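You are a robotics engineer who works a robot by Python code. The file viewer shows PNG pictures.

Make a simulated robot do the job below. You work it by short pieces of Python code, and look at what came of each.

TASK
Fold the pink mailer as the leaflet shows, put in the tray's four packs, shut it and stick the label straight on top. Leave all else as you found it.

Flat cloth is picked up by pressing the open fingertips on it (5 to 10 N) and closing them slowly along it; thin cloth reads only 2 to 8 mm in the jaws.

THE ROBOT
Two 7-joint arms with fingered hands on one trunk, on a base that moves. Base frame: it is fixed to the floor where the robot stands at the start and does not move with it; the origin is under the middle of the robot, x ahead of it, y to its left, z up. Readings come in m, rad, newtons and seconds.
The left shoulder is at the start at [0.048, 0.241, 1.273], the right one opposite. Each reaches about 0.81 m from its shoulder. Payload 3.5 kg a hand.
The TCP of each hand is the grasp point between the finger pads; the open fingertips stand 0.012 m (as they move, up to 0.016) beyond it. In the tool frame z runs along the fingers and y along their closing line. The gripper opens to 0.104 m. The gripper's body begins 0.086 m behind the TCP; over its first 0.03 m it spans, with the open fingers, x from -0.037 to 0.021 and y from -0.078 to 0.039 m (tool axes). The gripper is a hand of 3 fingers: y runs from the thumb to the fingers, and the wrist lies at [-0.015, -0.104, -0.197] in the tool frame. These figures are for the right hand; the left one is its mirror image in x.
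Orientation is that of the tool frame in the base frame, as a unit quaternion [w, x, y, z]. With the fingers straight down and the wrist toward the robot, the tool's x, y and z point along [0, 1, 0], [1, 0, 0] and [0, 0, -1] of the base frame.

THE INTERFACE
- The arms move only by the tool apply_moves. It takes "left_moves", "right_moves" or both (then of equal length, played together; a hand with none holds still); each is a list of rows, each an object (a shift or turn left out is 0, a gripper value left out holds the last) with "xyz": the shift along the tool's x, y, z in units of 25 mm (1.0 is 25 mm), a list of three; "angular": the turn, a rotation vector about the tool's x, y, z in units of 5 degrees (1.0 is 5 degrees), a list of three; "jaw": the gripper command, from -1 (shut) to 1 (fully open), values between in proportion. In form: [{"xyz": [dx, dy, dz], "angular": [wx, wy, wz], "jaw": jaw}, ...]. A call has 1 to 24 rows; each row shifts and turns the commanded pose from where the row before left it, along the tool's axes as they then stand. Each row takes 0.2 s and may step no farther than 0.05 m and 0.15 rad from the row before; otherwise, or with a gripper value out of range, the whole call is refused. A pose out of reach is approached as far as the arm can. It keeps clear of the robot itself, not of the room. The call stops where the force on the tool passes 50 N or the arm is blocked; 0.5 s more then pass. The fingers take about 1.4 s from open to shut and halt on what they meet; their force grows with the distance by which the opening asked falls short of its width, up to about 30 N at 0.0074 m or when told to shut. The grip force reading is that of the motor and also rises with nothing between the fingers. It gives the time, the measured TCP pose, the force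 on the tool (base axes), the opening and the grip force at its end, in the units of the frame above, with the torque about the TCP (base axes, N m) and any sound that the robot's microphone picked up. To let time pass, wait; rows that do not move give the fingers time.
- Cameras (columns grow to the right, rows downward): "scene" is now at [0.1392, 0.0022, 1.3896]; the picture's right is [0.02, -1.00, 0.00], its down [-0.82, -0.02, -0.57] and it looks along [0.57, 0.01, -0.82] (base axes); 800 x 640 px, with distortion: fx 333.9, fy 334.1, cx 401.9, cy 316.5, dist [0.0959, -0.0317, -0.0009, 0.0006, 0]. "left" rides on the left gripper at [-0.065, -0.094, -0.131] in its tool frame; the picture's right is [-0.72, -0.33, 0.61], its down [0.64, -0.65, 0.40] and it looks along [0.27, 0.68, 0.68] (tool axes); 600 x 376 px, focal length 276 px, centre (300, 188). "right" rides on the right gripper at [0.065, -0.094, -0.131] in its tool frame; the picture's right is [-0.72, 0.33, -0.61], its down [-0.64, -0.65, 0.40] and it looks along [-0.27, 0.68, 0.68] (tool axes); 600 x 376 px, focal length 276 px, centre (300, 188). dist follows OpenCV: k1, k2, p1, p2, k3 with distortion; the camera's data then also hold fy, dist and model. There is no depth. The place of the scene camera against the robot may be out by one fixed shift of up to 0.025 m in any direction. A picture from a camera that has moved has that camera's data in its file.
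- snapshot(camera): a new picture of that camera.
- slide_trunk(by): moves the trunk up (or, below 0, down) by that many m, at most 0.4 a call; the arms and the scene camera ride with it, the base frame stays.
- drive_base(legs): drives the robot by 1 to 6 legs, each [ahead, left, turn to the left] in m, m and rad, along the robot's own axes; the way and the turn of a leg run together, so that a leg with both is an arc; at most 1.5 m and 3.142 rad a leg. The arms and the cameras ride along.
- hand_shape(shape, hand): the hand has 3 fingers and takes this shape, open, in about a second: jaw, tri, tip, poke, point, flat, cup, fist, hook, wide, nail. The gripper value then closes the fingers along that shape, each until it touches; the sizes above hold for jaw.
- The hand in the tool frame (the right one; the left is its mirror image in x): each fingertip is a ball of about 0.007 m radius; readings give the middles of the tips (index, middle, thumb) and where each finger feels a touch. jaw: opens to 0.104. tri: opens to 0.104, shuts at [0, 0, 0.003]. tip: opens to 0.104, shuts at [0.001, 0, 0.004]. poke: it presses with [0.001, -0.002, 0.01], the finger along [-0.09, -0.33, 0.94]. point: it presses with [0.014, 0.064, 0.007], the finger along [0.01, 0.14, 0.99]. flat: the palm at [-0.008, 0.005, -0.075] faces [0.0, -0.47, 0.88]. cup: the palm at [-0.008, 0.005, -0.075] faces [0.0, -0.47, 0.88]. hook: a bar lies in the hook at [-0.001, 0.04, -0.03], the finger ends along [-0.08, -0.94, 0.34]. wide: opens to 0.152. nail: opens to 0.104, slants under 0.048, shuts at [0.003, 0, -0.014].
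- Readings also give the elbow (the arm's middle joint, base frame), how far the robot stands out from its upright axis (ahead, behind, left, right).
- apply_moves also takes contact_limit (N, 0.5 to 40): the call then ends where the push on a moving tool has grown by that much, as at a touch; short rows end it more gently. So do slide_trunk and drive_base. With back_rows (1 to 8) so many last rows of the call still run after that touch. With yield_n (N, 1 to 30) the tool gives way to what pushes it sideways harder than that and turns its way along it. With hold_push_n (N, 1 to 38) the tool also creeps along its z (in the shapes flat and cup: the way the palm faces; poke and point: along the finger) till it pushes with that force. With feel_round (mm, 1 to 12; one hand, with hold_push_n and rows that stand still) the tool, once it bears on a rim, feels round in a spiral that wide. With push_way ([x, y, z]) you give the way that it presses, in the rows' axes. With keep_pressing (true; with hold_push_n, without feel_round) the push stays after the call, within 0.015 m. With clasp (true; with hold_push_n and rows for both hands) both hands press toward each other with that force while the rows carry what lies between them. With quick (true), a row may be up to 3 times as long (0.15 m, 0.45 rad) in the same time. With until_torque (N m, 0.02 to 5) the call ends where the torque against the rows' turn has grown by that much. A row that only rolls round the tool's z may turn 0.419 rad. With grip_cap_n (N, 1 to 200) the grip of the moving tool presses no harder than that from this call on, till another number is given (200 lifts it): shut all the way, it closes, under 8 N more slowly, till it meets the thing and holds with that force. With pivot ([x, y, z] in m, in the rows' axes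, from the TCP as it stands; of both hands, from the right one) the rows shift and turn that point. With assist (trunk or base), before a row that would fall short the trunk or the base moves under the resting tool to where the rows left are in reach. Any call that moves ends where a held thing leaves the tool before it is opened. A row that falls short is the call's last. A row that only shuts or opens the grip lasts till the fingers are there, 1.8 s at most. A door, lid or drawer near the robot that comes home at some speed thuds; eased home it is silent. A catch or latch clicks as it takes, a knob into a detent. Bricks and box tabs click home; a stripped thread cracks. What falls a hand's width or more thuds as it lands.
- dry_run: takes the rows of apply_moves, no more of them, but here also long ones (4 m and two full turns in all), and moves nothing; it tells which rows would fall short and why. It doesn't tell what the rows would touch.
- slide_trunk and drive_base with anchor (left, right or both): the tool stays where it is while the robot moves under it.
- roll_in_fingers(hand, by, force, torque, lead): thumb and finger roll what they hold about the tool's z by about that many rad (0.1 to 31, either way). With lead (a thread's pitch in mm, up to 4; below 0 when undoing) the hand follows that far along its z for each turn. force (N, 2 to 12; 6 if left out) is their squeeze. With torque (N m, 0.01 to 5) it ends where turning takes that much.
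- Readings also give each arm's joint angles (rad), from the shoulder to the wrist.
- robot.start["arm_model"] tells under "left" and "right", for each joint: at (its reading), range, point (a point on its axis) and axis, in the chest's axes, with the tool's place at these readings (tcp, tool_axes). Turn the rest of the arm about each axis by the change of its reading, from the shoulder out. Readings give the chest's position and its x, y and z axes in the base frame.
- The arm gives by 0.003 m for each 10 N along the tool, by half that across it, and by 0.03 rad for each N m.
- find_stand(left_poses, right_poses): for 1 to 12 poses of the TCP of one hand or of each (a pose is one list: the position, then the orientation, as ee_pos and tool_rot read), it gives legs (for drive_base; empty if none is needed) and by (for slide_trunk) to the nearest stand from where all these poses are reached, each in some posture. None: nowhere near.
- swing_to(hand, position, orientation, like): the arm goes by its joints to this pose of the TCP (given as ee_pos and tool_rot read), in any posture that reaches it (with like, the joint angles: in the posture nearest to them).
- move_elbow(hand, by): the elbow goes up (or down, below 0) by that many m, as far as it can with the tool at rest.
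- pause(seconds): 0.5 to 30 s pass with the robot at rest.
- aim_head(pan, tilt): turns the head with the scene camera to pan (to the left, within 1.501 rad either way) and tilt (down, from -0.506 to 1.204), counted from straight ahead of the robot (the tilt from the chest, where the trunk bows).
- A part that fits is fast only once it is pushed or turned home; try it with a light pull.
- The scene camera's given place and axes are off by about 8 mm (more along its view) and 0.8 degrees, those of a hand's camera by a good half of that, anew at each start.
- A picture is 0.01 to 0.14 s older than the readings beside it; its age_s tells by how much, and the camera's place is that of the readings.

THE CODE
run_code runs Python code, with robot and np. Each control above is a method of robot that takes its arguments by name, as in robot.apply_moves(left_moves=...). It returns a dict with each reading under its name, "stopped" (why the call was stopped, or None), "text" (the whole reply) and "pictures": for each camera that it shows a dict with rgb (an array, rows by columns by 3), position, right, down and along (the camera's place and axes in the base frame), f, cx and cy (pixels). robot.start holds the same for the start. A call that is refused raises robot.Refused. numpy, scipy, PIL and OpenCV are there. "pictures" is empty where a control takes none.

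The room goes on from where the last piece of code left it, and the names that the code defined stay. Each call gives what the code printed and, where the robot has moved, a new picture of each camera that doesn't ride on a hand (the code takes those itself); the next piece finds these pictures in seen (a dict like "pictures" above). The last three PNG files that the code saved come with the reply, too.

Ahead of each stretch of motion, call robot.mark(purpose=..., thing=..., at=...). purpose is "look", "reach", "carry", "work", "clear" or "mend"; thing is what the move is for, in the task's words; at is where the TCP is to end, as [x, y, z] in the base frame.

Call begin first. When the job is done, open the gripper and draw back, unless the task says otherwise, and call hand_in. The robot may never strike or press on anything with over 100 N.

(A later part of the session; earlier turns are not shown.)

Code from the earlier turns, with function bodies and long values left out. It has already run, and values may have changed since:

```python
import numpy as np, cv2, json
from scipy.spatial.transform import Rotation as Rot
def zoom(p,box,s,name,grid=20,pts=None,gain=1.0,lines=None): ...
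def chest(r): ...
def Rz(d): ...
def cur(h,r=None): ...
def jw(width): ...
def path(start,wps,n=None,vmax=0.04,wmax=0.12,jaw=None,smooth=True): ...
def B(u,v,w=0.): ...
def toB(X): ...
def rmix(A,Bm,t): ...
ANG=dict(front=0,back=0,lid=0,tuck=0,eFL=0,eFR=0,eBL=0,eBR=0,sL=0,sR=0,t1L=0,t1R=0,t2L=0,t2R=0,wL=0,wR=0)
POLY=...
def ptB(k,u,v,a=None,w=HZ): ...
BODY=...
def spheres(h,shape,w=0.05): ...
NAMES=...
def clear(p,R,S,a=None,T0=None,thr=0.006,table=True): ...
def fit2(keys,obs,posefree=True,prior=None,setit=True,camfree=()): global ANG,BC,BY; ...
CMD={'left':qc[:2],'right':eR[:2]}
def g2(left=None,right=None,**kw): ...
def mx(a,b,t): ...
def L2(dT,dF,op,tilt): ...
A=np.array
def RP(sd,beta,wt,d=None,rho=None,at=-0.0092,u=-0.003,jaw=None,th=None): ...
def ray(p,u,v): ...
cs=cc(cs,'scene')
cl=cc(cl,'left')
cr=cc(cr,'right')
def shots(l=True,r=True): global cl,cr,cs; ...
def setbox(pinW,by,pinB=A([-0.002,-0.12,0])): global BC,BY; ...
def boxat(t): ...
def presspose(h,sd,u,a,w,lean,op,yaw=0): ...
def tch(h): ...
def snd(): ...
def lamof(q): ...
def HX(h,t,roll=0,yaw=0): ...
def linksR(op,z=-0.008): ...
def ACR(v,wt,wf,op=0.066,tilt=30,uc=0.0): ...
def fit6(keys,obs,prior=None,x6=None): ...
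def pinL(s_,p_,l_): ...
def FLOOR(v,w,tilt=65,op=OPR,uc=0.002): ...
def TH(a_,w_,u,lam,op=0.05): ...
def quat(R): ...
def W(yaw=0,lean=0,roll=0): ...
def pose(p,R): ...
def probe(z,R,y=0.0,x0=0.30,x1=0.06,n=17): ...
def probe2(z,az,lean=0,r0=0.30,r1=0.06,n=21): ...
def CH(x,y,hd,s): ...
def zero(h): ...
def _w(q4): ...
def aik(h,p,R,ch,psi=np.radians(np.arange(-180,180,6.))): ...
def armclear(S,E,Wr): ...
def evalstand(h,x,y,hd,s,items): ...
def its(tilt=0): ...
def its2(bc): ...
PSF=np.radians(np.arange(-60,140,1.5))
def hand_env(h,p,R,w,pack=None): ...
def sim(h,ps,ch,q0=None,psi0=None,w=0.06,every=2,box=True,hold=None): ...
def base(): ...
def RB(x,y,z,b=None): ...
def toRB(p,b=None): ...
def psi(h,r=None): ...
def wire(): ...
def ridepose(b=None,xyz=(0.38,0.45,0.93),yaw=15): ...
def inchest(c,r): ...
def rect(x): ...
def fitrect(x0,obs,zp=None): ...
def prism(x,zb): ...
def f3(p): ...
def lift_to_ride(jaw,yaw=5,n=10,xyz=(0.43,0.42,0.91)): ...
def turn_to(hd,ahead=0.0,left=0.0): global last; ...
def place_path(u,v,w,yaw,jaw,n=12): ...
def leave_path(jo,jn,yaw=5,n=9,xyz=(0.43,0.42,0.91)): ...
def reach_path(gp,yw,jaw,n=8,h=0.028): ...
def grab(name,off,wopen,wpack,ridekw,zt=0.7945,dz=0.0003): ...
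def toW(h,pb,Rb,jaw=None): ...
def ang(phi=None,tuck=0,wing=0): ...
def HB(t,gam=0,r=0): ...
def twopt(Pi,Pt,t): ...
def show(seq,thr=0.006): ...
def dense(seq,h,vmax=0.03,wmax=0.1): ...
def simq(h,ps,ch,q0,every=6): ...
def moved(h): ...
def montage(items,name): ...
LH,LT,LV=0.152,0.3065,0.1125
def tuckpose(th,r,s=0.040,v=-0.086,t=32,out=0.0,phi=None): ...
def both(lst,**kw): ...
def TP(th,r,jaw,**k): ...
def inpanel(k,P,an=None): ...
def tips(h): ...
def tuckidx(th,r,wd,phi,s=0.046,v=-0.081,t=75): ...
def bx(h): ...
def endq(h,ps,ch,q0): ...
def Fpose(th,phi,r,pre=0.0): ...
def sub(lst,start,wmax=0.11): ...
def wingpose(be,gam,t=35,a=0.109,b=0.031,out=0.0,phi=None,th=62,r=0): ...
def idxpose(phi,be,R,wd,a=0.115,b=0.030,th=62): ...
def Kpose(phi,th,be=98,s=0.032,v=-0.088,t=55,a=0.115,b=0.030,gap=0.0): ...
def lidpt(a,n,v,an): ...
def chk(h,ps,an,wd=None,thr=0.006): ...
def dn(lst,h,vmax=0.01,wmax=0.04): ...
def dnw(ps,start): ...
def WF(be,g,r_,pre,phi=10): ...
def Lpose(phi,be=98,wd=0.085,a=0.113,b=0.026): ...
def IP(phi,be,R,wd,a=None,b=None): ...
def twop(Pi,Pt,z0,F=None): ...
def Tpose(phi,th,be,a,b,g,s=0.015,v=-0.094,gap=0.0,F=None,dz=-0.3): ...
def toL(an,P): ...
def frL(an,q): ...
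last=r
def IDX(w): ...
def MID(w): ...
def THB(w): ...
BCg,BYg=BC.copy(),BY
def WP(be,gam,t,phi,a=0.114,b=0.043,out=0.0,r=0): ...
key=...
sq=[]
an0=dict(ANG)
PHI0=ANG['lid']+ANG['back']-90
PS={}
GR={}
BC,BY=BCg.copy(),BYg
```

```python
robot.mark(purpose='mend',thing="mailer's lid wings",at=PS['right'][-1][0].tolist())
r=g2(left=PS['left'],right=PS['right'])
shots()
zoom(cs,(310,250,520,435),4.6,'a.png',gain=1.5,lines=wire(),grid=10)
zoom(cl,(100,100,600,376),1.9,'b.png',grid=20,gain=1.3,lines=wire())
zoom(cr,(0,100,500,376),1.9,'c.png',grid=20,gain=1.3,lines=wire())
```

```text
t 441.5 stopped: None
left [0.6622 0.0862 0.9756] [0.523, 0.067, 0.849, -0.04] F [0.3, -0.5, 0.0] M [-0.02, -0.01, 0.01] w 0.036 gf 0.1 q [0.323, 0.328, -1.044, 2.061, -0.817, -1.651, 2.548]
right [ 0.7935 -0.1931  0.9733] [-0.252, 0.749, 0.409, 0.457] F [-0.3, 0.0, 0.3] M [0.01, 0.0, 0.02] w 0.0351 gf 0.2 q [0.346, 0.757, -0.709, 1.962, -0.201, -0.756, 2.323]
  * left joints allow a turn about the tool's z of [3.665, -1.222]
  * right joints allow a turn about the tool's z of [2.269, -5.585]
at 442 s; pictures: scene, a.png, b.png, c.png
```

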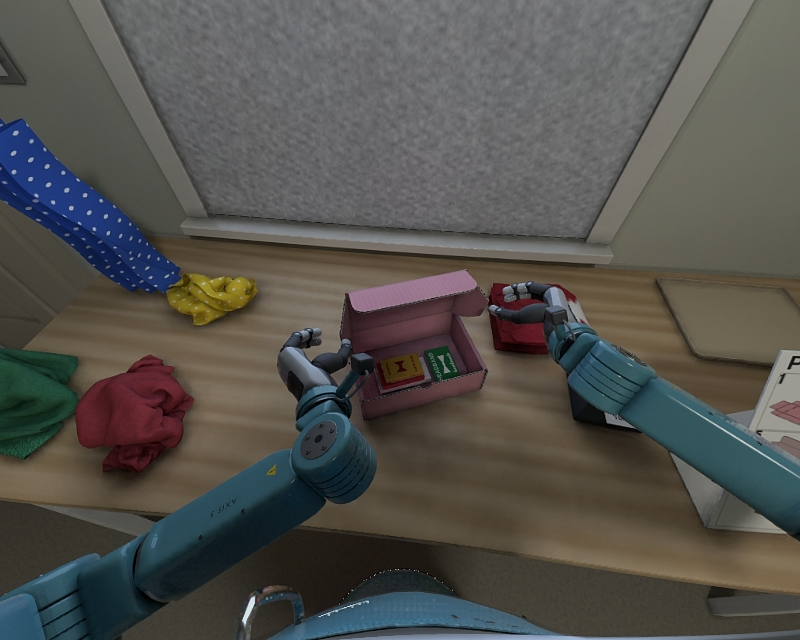

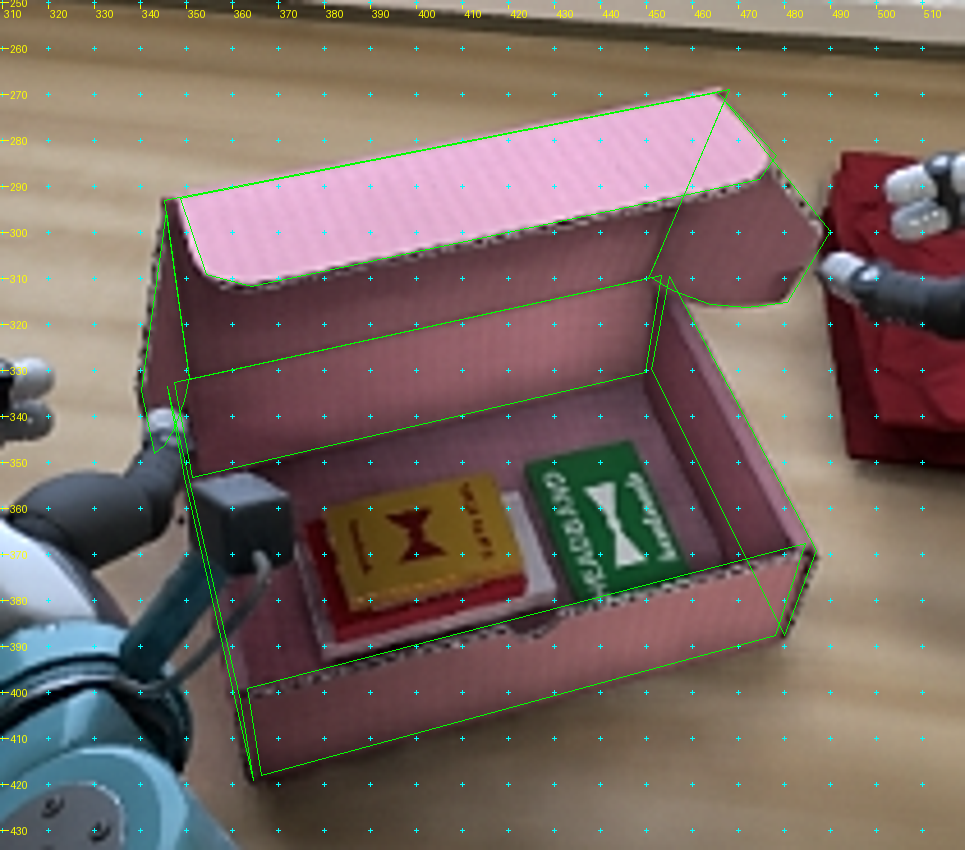

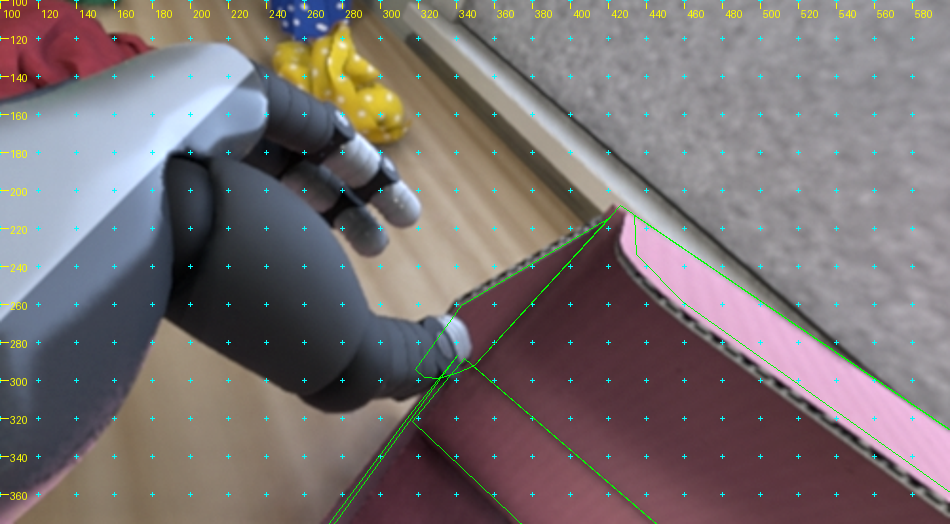

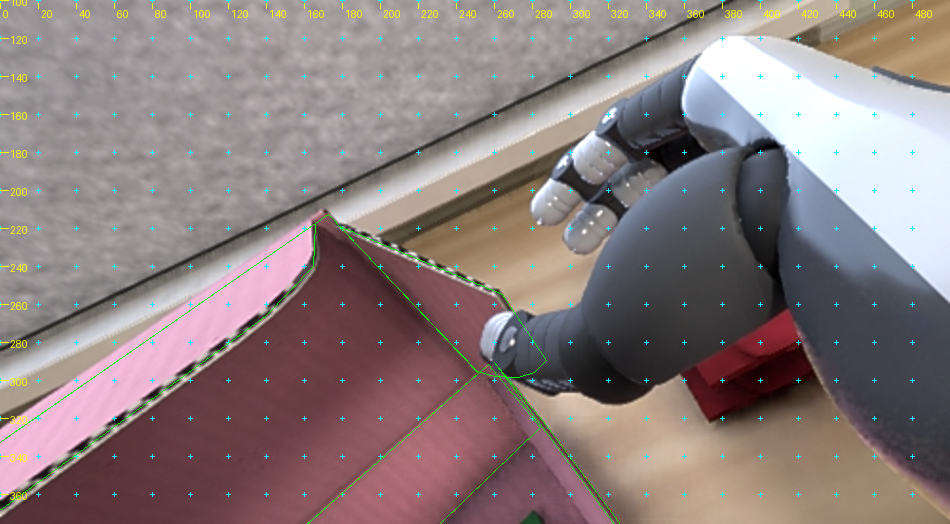

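```python
P2={}
for h in('left','right'):
    pg,Rg,pp=GR[h][:3]
    P2[h]=[toW(h,pp+(pg-pp)*k,Rg,j) for k,j in[(0.3,jw(0.036)),(0.7,jw(0.030)),(1.0,jw(0.022)),(1.0,-1),(1.0,-1)]]
    chk(h,P2[h][:3],an0,thr=0.005)
robot.mark(purpose='reach',thing="mailer's lid wings",at=P2['right'][-1][0].tolist())
r=g2(left=P2['left'],right=P2['right'],grip_cap_n=15)
shots()
for h,k in(('left','wL'),('right','wR')):
    for T in tips(h): q=inpanel(k,T); print(h,'a %.4f b %.4f n %.4f'%(q[0]-LH,abs(q[1])-LV,q[2]),toB(T).round(4))
zoom(cs,(310,250,520,435),4.6,'a.png',gain=1.5,lines=wire(),grid=10)
zoom(cl,(100,100,600,376),1.9,'b.png',grid=20,gain=1.3,lines=wire())
zoom(cr,(0,100,500,376),1.9,'c.png',grid=20,gain=1.3,lines=wire())
```

```text
t 444.2 stopped: None
left [0.7024 0.0808 0.9547] [0.523, 0.066, 0.849, -0.039] F [-1.3, 1.4, 1.2] M [0.03, -0.01, 0.05] w 0.0 gf 14.9 q [0.375, 0.262, -1.012, 1.878, -0.791, -1.553, 2.594]
right [ 0.8155 -0.1588  0.9523] [-0.25, 0.749, 0.409, 0.458] F [0.8, -0.2, 0.4] M [0.0, 0.0, -0.02] w 0.0008 gf 14.7 q [0.408, 0.611, -0.744, 1.808, -0.25, -0.733, 2.29]
  * left_mean force [0.17, 0.72, 0.57]
  * left_touch [[-0.0046, 0.0011, 0.0054], [0.0101, -0.0001, 0.0047], [-0.0001, -0.0041, 0.0007]]
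  * right_mean force [0.34, -0.46, 0.22]
  * right_touch [[0.0063, 0.0013, 0.0051], [-0.0112, 0.0018, 0.0044], [-0.0002, -0.0035, 0.0023]]
  * left joints allow a turn about the tool's z of [3.665, -1.222]
  * right joints allow a turn about the tool's z of [2.618, -0.698]
left a 0.1134 b 0.0397 n -0.0038 [0.0208 0.1321 0.1774]
left a 0.1017 b 0.0493 n -0.0043 [0.015  0.1361 0.164 ]
left a 0.1124 b 0.0463 n 0.0091 [0.0105 0.1225 0.174 ]
right a 0.1107 b 0.0383 n -0.0033 [ 0.025  -0.1352  0.1757]
right a 0.0972 b 0.0484 n -0.0033 [ 0.0195 -0.14    0.1605]
right a 0.1092 b 0.0442 n 0.0097 [ 0.0143 -0.1266  0.1716]
at 444 s; pictures: scene, a.png, b.png, c.png
```

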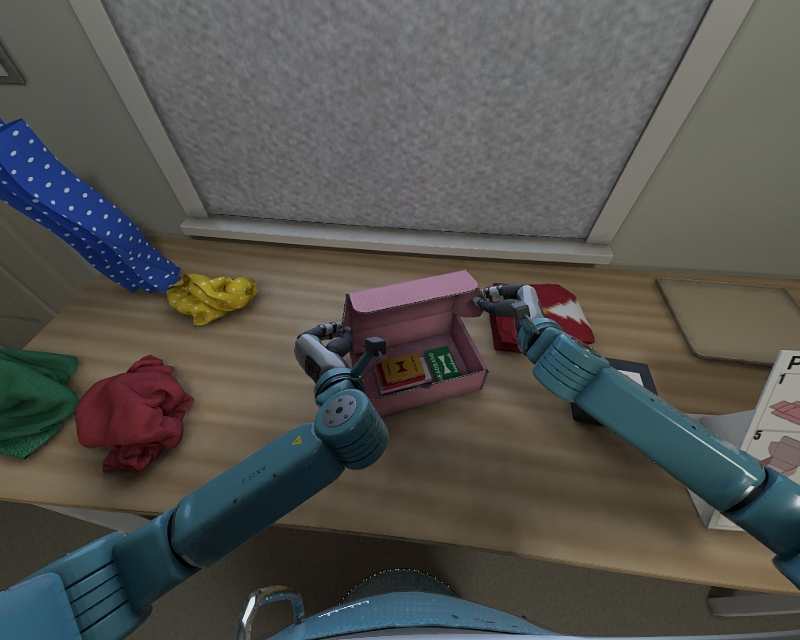

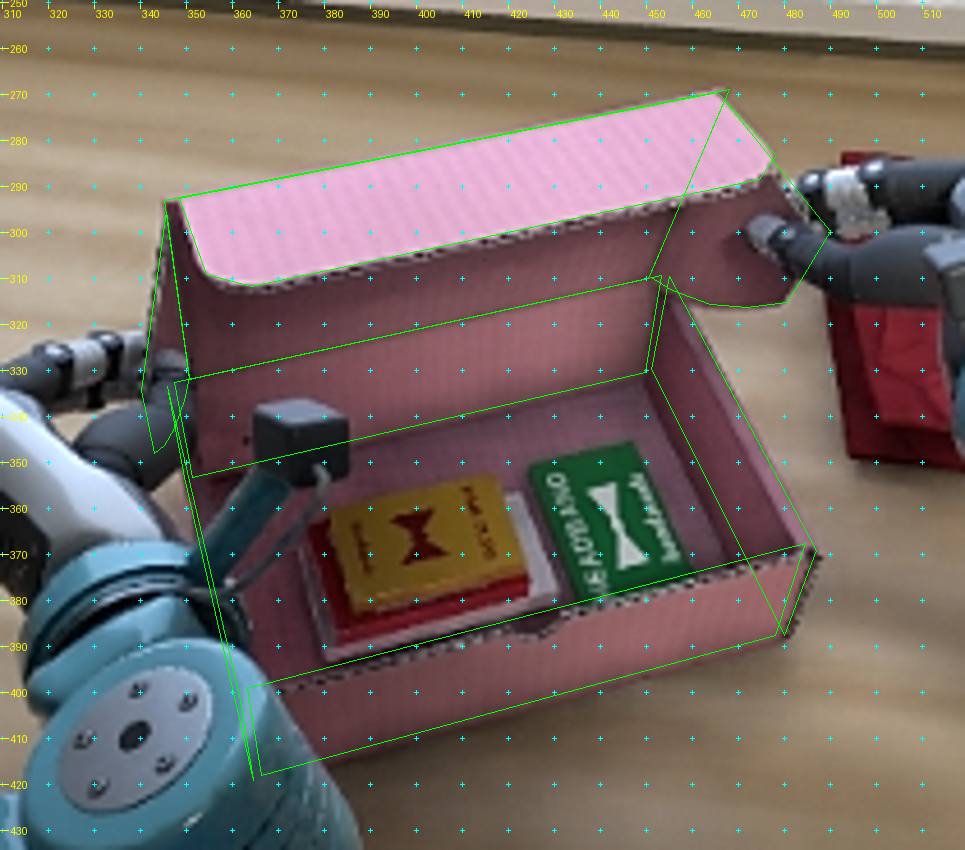

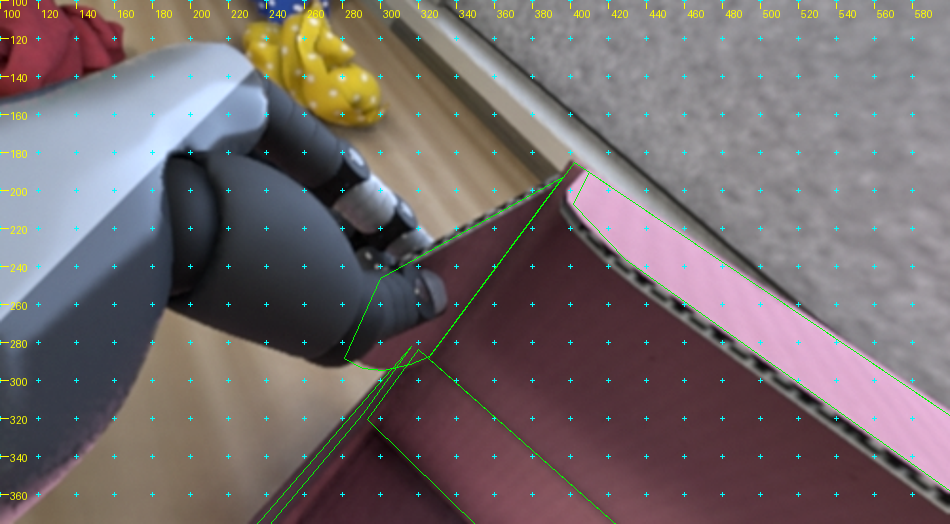

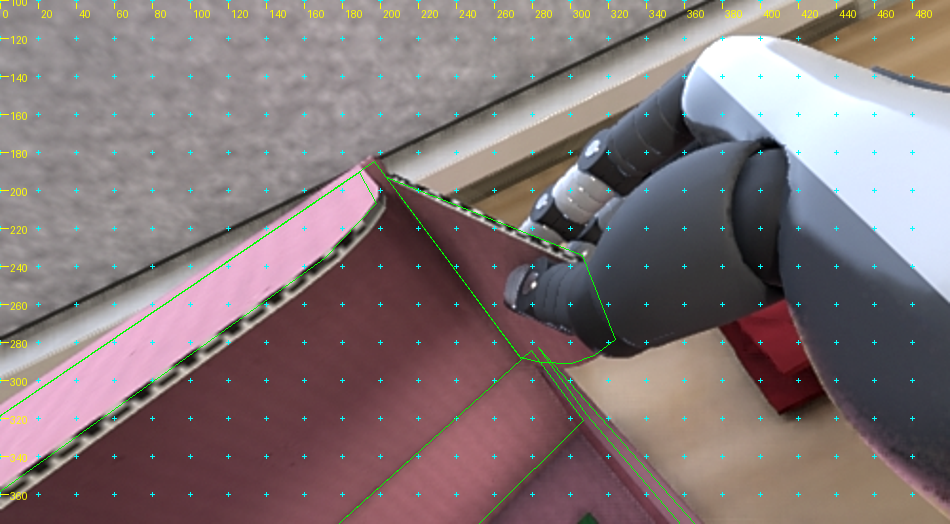

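```python
BCt,BYt=A([0.724,-0.02,0.78]),9.4
n=10; wts=np.ones(n); wts[0]=wts[-1]=0.5; ks=np.cumsum(wts)/wts.sum(); P2={'left':[],'right':[]}
for k in ks:
    BC=BCg+(BCt-BCg)*k; BY=BYg+(BYt-BYg)*k
    for h,b0 in(('left',69),('right',62)):
        p,R,an=WP(b0+(97-b0)*k,57+k,27,PHI0,a=0.110,b=0.044); P2[h].append(toW(h,p+A([0,0.003*k,0]),R,-1))
r=g2(left=P2['left'],right=P2['right'],dry=True)
robot.mark(purpose='work',thing="mailer's lid wings",at=P2['right'][-1][0].tolist())
r=g2(left=P2['left'],right=P2['right'])
shots(); ANG.update(wL=97,wR=97)
for h,k in(('left','wL'),('right','wR')):
    for T in tips(h): q=inpanel(k,T); print(h,'a %.4f b %.4f n %.4f'%(q[0]-LH,abs(q[1])-LV,q[2]),toB(T).round(4))
zoom(cs,(290,260,510,435),4.4,'a.png',gain=1.5,lines=wire(),grid=10)
zoom(cl,(100,100,600,376),1.9,'b.png',grid=20,gain=1.3,lines=wire())
zoom(cr,(0,100,500,376),1.9,'c.png',grid=20,gain=1.3,lines=wire())
```

```text
every row is in reach
left fingertips at the last pose, as now bent (base frame): [[0.724, 0.088, 0.956], [0.718, 0.09, 0.943], [0.715, 0.077, 0.953]]
right fingertips at the last pose, as now bent (base frame): [[0.76, -0.121, 0.955], [0.755, -0.127, 0.94], [0.748, -0.114, 0.951]]
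t 446.7 stopped: None
left [0.7178 0.0924 0.9556] [0.515, 0.155, 0.838, -0.09] F [-3.6, 12.4, 3.8] M [0.22, 0.01, 0.63] w 0.0 gf 14.5 q [0.398, 0.421, -0.983, 1.93, -0.641, -1.319, 2.553]
right [ 0.7526 -0.1306  0.9513] [-0.171, 0.802, 0.291, 0.492] F [1.8, -12.4, 0.2] M [-0.13, -0.06, -0.63] w 0.0023 gf 15.2 q [0.236, 0.337, -0.775, 1.943, -0.693, -1.18, 2.395]
  * left_touch [[-0.0051, 0.0049, 0.0053], [0.007, 0.0026, 0.0108], [-0.0013, -0.0106, -0.0142]]
  * right_touch [[0.0078, 0.0072, 0.0058], [-0.0073, 0.0052, 0.0105], [0.0023, -0.0106, -0.0191]]
  * left joints allow a turn about the tool's z of [3.84, -1.92]
  * right joints allow a turn about the tool's z of [1.396, -3.84]
left a 0.1129 b 0.0344 n -0.0057 [0.0208 0.116  0.177 ]
left a 0.1012 b 0.0448 n -0.0081 [0.0132 0.117  0.1631]
left a 0.1137 b 0.0464 n 0.0060 [0.0104 0.1029 0.1753]
right a 0.1109 b 0.0328 n -0.0079 [ 0.0225 -0.1184  0.1753]
right a 0.0977 b 0.0463 n -0.0115 [ 0.0121 -0.1202  0.1592]
right a 0.1113 b 0.0482 n 0.0023 [ 0.0088 -0.1064  0.1724]
at 447 s; pictures: scene, a.png, b.png, c.png
```

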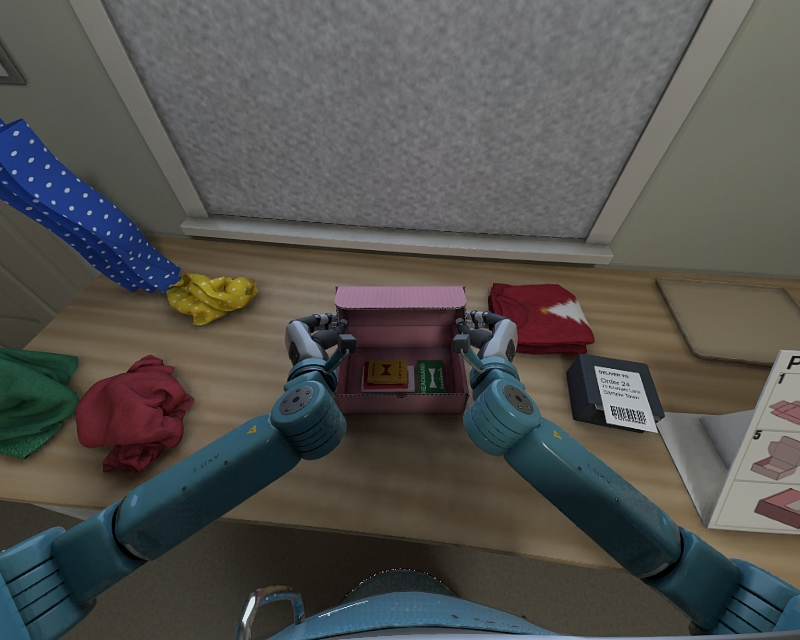

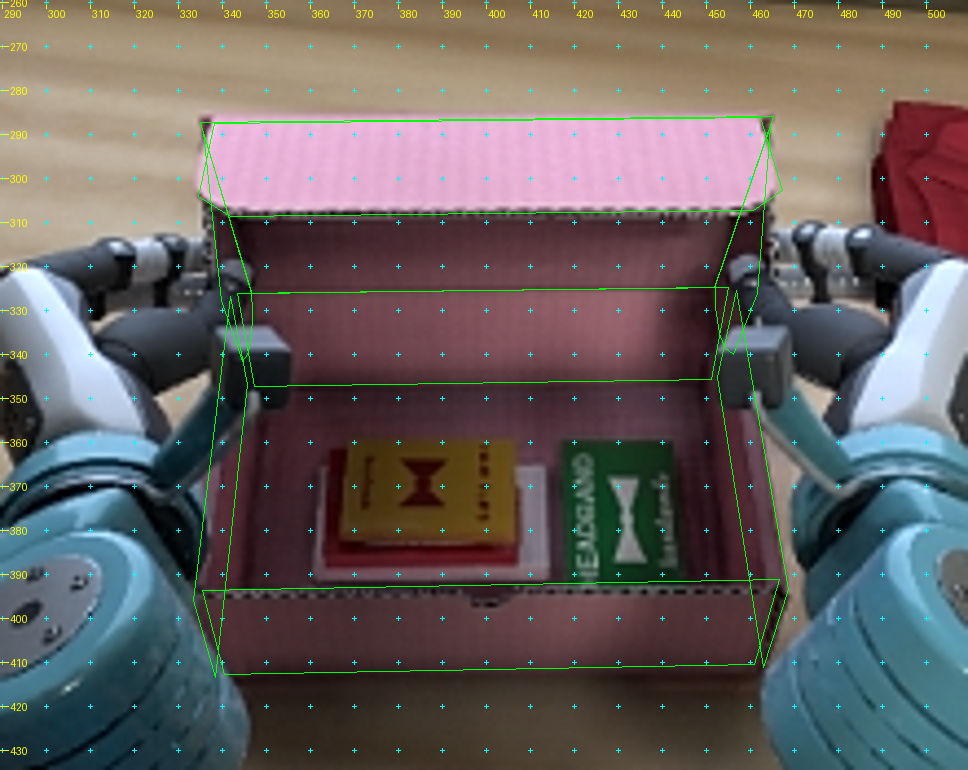

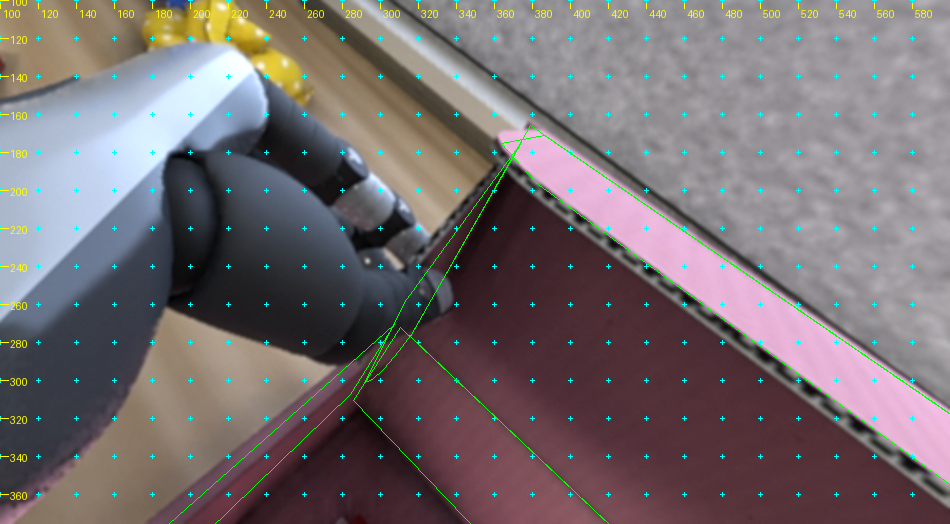

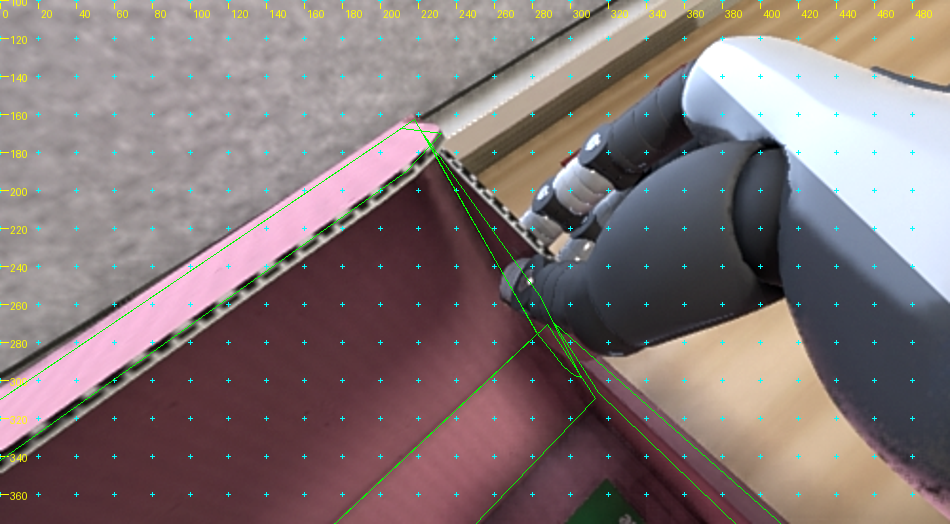

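```python
BC=BCt+Rz(BY)@A([-0.001,0.0003,0])
def WQ(phi,g,t,pre,be=97):
    p,R,an=WP(be,g,t,phi,a=0.110,b=0.044); return (p+A([0,pre,0]),R,-1)
full=[WQ(14.5,60,27,0.0045),WQ(17,62,26.5,0.0062),WQ(20,63,26,0.007),WQ(25,63,26,0.007),WQ(31,63,25.5,0.007),WQ(37,63,25,0.007),WQ(42,62,24.5,0.0062),WQ(46,60,24,0.005),WQ(50,58,24,0.004)]
both(full,dry=True)
robot.mark(purpose='work',thing="mailer's lid",at=B(*full[2][0]).tolist())
r=both(full[:3],grip_cap_n=10)
shots(); ANG.update(wL=97,wR=97,lid=21.5)
for h,k in(('left','wL'),('right','wR')):
    for T in tips(h): q=inpanel(k,T); print(h,'a %.4f b %.4f n %.4f'%(q[0]-LH,abs(q[1])-LV,q[2]),toB(T).round(4))
zoom(cs,(290,260,510,435),4.4,'a.png',gain=1.5,lines=wire(),grid=10)
zoom(cl,(200,120,450,376),3.6,'b.png',grid=20,gain=1.8,lines=wire())
zoom(cr,(150,120,400,376),3.6,'c.png',grid=20,gain=1.8,lines=wire())
```

```text
every row is in reach
left fingertips at the last pose, as now bent (base frame): [[0.681, 0.082, 0.895], [0.673, 0.082, 0.881], [0.672, 0.068, 0.893]]
right fingertips at the last pose, as now bent (base frame): [[0.719, -0.13, 0.896], [0.711, -0.133, 0.88], [0.704, -0.121, 0.893]]
t 447.9 stopped: None
left [0.7054 0.0863 0.9463] [0.528, 0.121, 0.838, -0.072] F [-0.7, 10.1, 1.1] M [0.05, -0.11, 0.48] w 0.0 gf 10.2 q [0.37, 0.372, -1.018, 1.904, -0.735, -1.396, 2.62]
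right [ 0.7406 -0.1256  0.9438] [-0.155, 0.808, 0.257, 0.507] F [1.2, -11.2, 1.4] M [-0.05, -0.09, -0.47] w 0.0009 gf 10.1 q [0.197, 0.267, -0.792, 1.911, -0.819, -1.232, 2.457]
  * left_touch [[-0.0067, 0.0047, 0.0071], [0.0077, 0.0028, 0.0101], [0.0016, -0.01, -0.0116]]
  * right_touch [[0.0079, 0.0076, 0.0066], [-0.0075, 0.0058, 0.0123], [0.0001, -0.0089, -0.0124]]
  * left joints allow a turn about the tool's z of [6.283, -1.571]
  * right joints allow a turn about the tool's z of [1.047, -4.014]
left a 0.1135 b 0.0353 n -0.0017 [0.0095 0.1119 0.1702]
left a 0.1015 b 0.0476 n -0.0054 [0.0017 0.114  0.1547]
left a 0.1125 b 0.0491 n 0.0104 [-0.0016  0.0982  0.1652]
right a 0.1111 b 0.0342 n -0.0034 [ 0.0112 -0.1137  0.1683]
right a 0.0983 b 0.0469 n -0.0055 [ 0.0034 -0.1142  0.1519]
right a 0.1101 b 0.0494 n 0.0107 [-0.0011 -0.0978  0.1628]
at 448 s; pictures: scene, a.png, b.png, c.png
```

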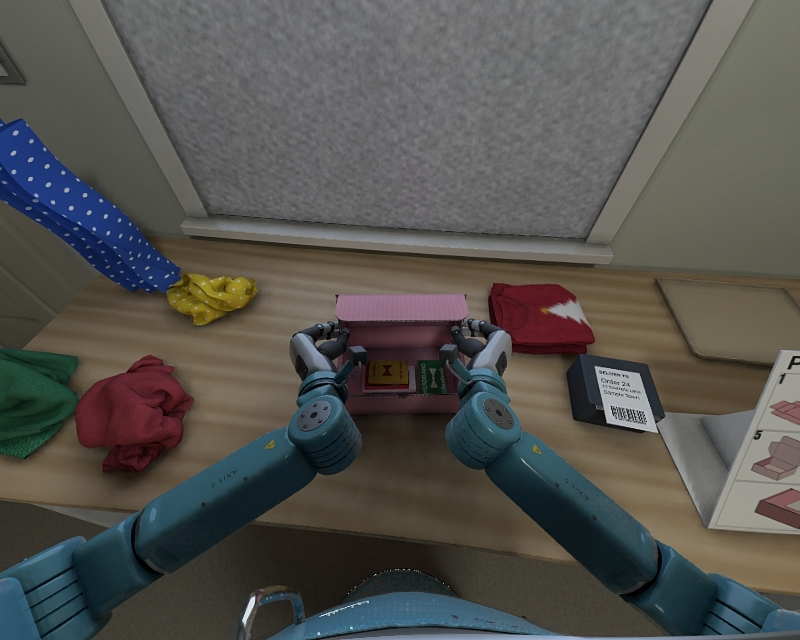

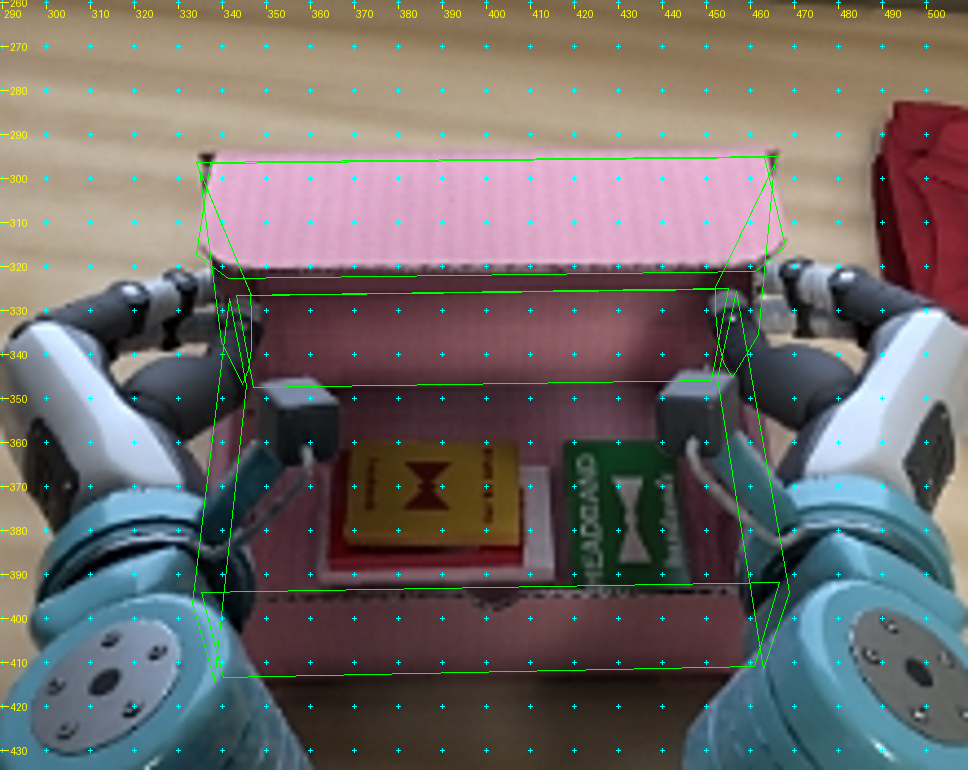

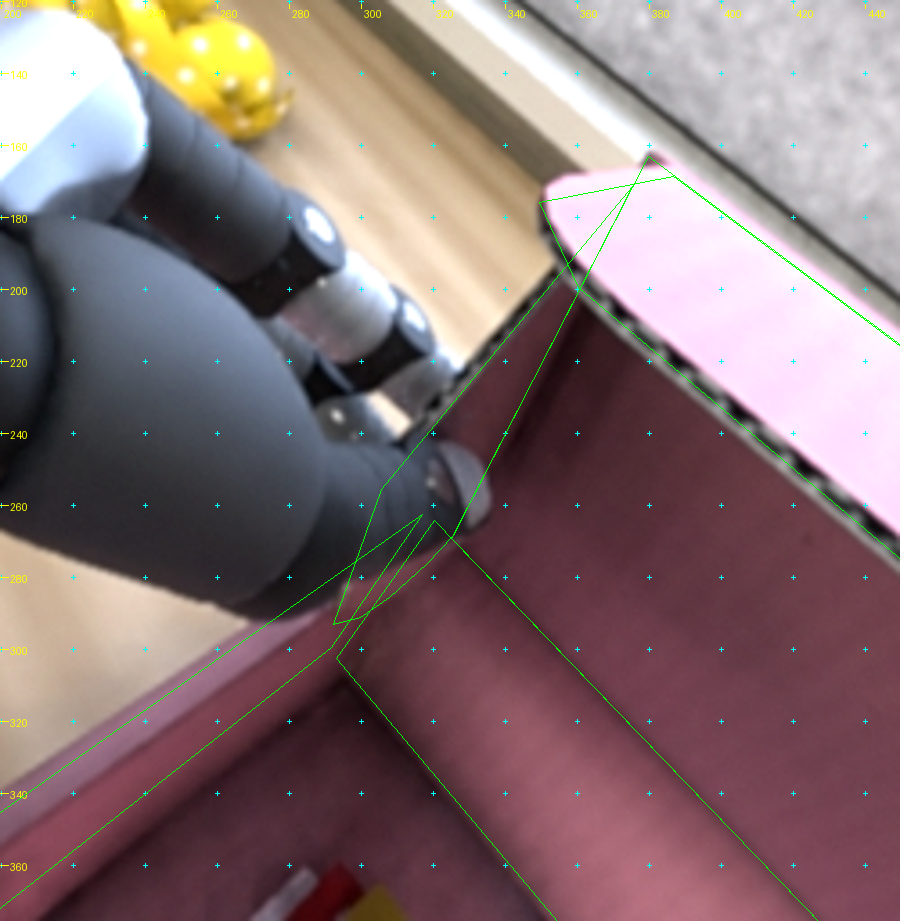

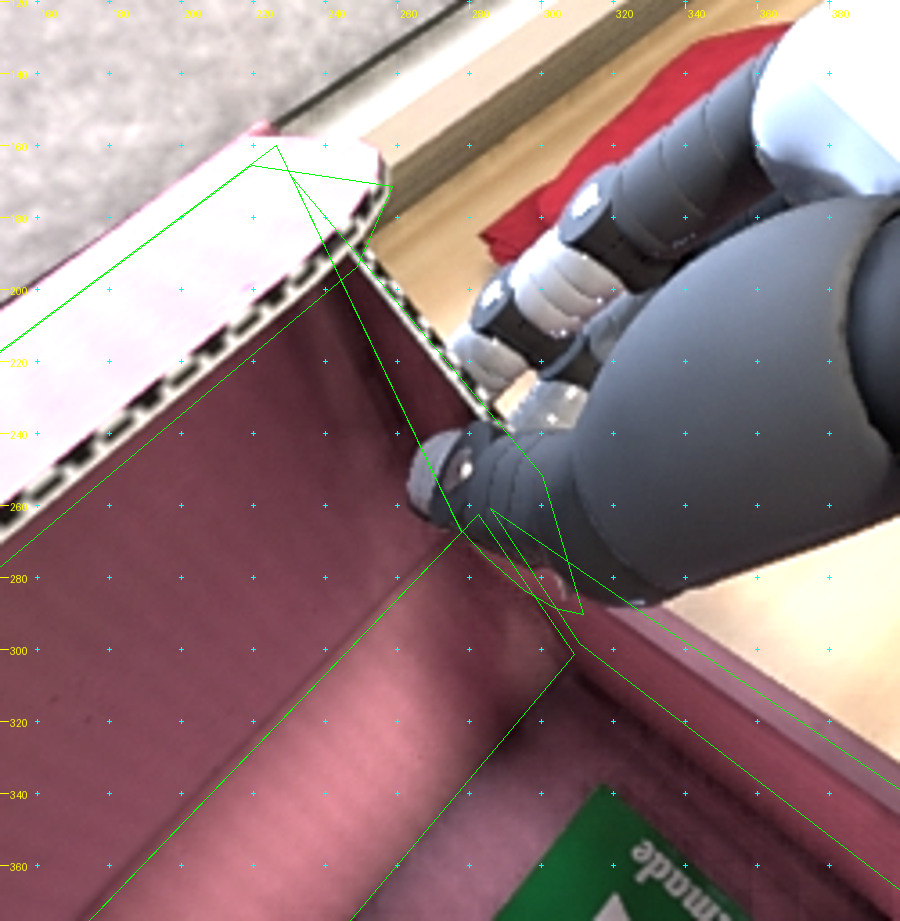

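```python
robot.mark(purpose='work',thing="mailer's lid",at=B(*full[-1][0]).tolist())
r=both(full[3:],contact_limit=14)
shots(); ANG.update(wL=93,wR=93,lid=51)
for h,k in(('left','wL'),('right','wR')):
    for T in tips(h): q=inpanel(k,T); print(h,'a %.4f b %.4f n %.4f'%(q[0]-LH,abs(q[1])-LV,q[2]),toB(T).round(4))
zoom(cs,(290,280,510,455),4.4,'a.png',gain=1.5,lines=wire(),grid=10)
zoom(cl,(150,80,600,376),2.1,'b.png',grid=20,gain=1.5,lines=wire())
zoom(cr,(0,80,450,376),2.1,'c.png',grid=20,gain=1.5,lines=wire())
```

```text
t 450.9 stopped: None
left [0.6712 0.0809 0.8952] [0.538, 0.157, 0.822, -0.1] F [-0.2, 5.3, 3.2] M [0.07, -0.18, 0.31] w 0.0 gf 10.0 q [0.274, 0.454, -1.094, 1.841, -0.867, -1.246, 2.82]
right [ 0.7074 -0.1314  0.8943] [-0.187, 0.785, 0.288, 0.516] F [-0.1, -7.1, 1.9] M [0.06, -0.17, -0.44] w 0.0011 gf 10.2 q [0.087, 0.361, -0.841, 1.848, -0.951, -1.061, 2.686]
  * left_touch [[-0.0074, 0.0055, 0.0069], [0.0064, 0.0036, 0.0119], [0.0018, -0.011, -0.0084]]
  * right_touch [[0.0075, 0.0078, 0.0088], [-0.007, 0.0045, 0.0121], [-0.0012, -0.0117, -0.0104]]
  * left joints allow a turn about the tool's z of [5.76, -1.92]
  * right joints allow a turn about the tool's z of [1.92, -5.76]
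left a 0.1071 b 0.0356 n 0.0016 [-0.0232  0.1111  0.1184]
left a 0.1047 b 0.0533 n -0.0003 [-0.033   0.112   0.1034]
left a 0.1145 b 0.0493 n 0.0136 [-0.0373  0.0983  0.1134]
right a 0.1067 b 0.0343 n -0.0004 [-0.0221 -0.1131  0.1191]
right a 0.1034 b 0.0526 n -0.0008 [-0.0315 -0.1125  0.1031]
right a 0.1134 b 0.0488 n 0.0137 [-0.0362 -0.0982  0.1131]
at 451 s; pictures: scene, a.png, b.png, c.png
```

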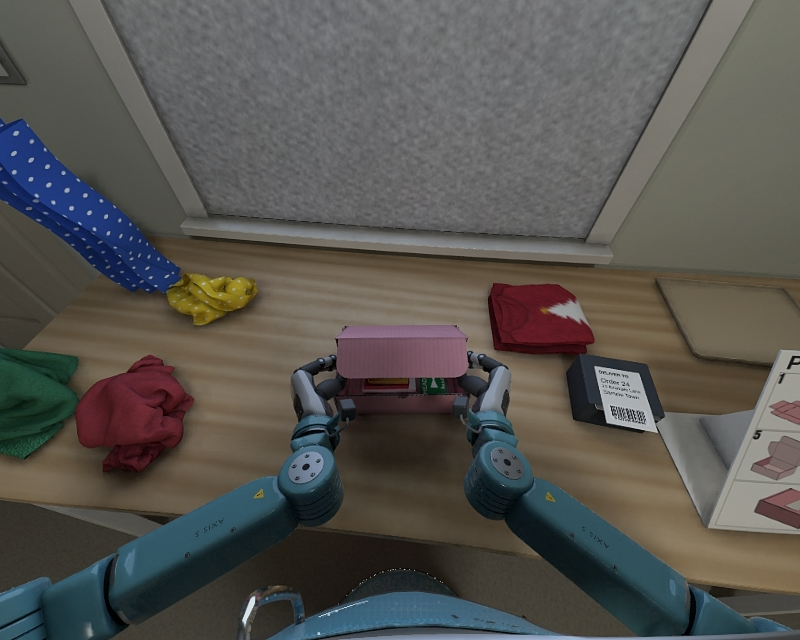

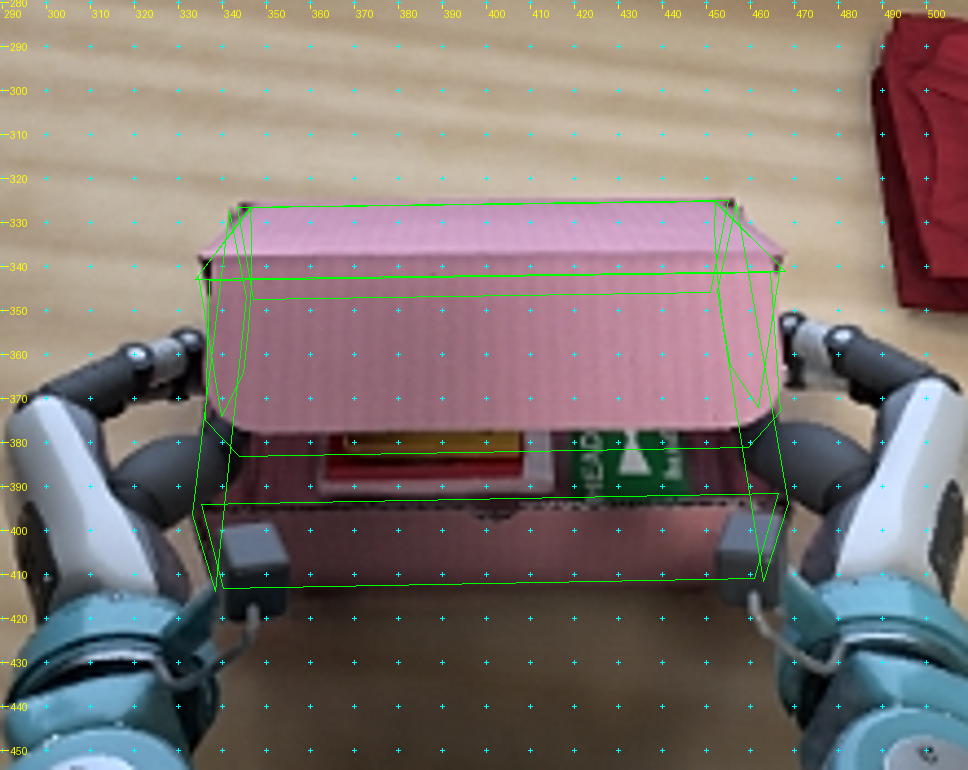

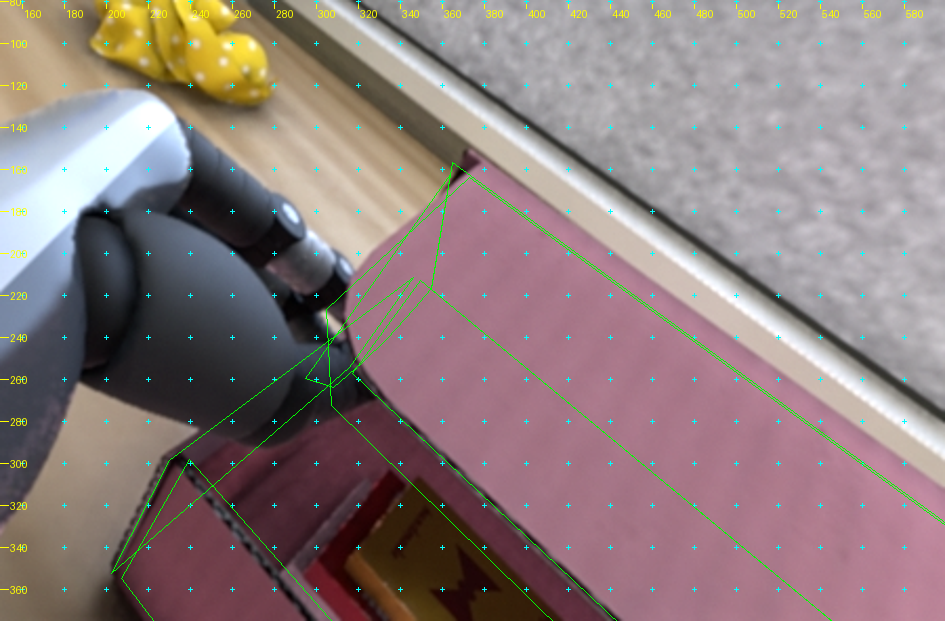

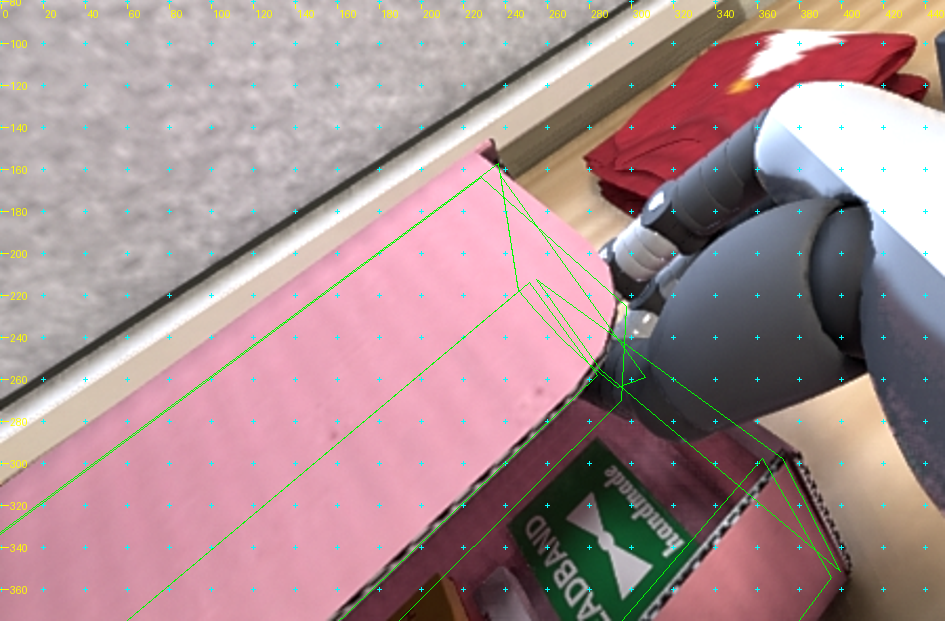

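```python
obs=[(cs,'lid',0.3065,0.1125,335,338.5,0.0),(cs,'lid',0.3065,-0.1125,467.5,337.7,0.0),(cs,'tuck',0.373,0.093,345,377.5),(cs,'tuck',0.373,-0.093,457,377),
(cl,'lid',0.3065,0.1125,372,152,0.0),(cr,'lid',0.3065,-0.1125,234,146,0.0),(cl,'front',-0.1525,0.1193,235,297),(cr,'front',-0.1525,-0.1193,369,297),(cr,'front',-0.0787,-0.1193,399,357,0.0),(cl,'front',-0.0787,0.1193,208,356,0.0),
(cs,'back',0.152,0.1193,343.5,325.5),(cs,'back',0.152,-0.1193,456.5,324.5),(cs,'front',-0.1525,0.0,401.5,394.3)]
fit2(['lid','tuck'],obs); ANG.update(wL=100,wR=100)
PHN=ANG['lid']+ANG['back']-90; print('phi',PHN)
for h,k in(('left','wL'),('right','wR')):
    for T in tips(h): q=inpanel(k,T); print(h,'a %.4f b %.4f n %.4f'%(q[0]-LH,abs(q[1])-LV,q[2]),toB(T).round(4))
    p,R=cur(h); q=inpanel(k,p+R@A([0,0,0.0035])); print(' pinch a %.4f b %.4f'%(q[0]-LH,abs(q[1])-LV),clear(p,R,spheres(h,'jaw',0.003),ANG,thr=0.015))
for f in(48,51):
  for g,t in[(66,24),(71,24),(71,20),(75,24),(75,28)]:
    p,R,an=WP(90.5,g,t,f,a=0.112,b=0.042); w=toW('right',p,R,-1)
    Q,E,Wr,S,d=aik('right',w[0],w[1],chest(last),PSF); ok=(Q[:,5]<-0.1)&(np.abs(Q[:,4])<2.2)&(Q[:,6]<2.97)&(Q[:,6]>0)
    print(f,g,t,clear(w[0],w[1],spheres('right','jaw',0.003),an,thr=0.012),('psi %.0f..%.0f q7 %.2f'%(np.degrees(Q[ok,7]).min(),np.degrees(Q[ok,7]).max(),Q[ok,6].min())) if np.any(ok) else 'none')
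print(psi('left'),psi('right'))
```

```text
{'lid': np.float64(49.6), 'tuck': np.float64(54.9)} [ 0.7226 -0.0212  0.78  ] 8.9 res [-0.7  1.   1.2  0.8 -1.7  1.8  4.1  1.2  2.  -1.9 -1.5  3.   5.3  2.3 -3.3  1.9  1.   0.6 -2.2  1.3  0.8  0.8 -0.5  1.1  0.1 -1.1]
phi 47.777232527961445
left a 0.1065 b 0.0379 n -0.0043 [-0.0236  0.1121  0.1184]
left a 0.1037 b 0.0552 n -0.0081 [-0.0334  0.1129  0.1034]
left a 0.1135 b 0.0531 n 0.0061 [-0.0376  0.0992  0.1134]
 pinch a 0.1098 b 0.0478 tuck:t7+[15] wL:t1+[-3]
right a 0.1047 b 0.0354 n -0.0038 [-0.0206 -0.1121  0.1191]
right a 0.1010 b 0.0534 n -0.0064 [-0.03   -0.1115  0.1031]
right a 0.1112 b 0.0517 n 0.0083 [-0.0347 -0.0973  0.1131]
 pinch a 0.1071 b 0.0469 tuck:t8+[14] wR:i0_[-3]
48 66 24 tuck:t6+[2] wR:i0_[-1] psi -33..51 q7 2.20
48 71 24 tuck:t7+[-1] wR:i0_[-1] psi -33..48 q7 2.38
48 71 20 tuck:t7+[3] wR:i0_[-1] psi -33..39 q7 2.57
48 75 24 tuck:t7+[-4] wR:i0_[-0] psi -32..45 q7 2.48
48 75 28 tuck:t7+[-8] wR:i0_[-0] psi -32..51 q7 2.33
51 66 24 tuck:t6+[-1] wR:i0_[-1] psi -33..49 q7 2.24
51 71 24 tuck:t7+[-4] wR:i0_[-1] psi -33..45 q7 2.41
51 71 20 tuck:t7+[-0] wR:i0_[-1] psi -34..36 q7 2.61
51 75 24 tuck:t7+[-7] wR:i0_[-0] psi -33..42 q7 2.51
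51 75 28 tuck:t7+[-11] wR:i0_[-0] psi -32..49 q7 2.36
(40, 0.396) (27, 0.395)
at 451 s; pictures: none, as the robot has not moved
```

```python
def wirek(ks,an=None,w=0.0):
    L=[]
    for k in ks:
        pg=list(POLY[k])+[POLY[k][0]]; L.append([B(*ptB(k,u,v,an,w)) for u,v in pg])
    return L
a2=dict(ANG); a2.update(lid=48,tuck=61)
zoom(cs,(310,310,490,420),5.4,'a.png',gain=1.5,lines=wirek(['tuck','front'],a2),grid=10)
zoom(cl,(200,130,480,376),3.4,'b.png',grid=20,gain=1.9,lines=wirek(['tuck','front'],a2))
zoom(cr,(140,130,420,376),3.4,'c.png',grid=20,gain=1.7,lines=wirek(['tuck','front'],a2))
```

```text
at 451 s; pictures: a.png, b.png, c.png
```

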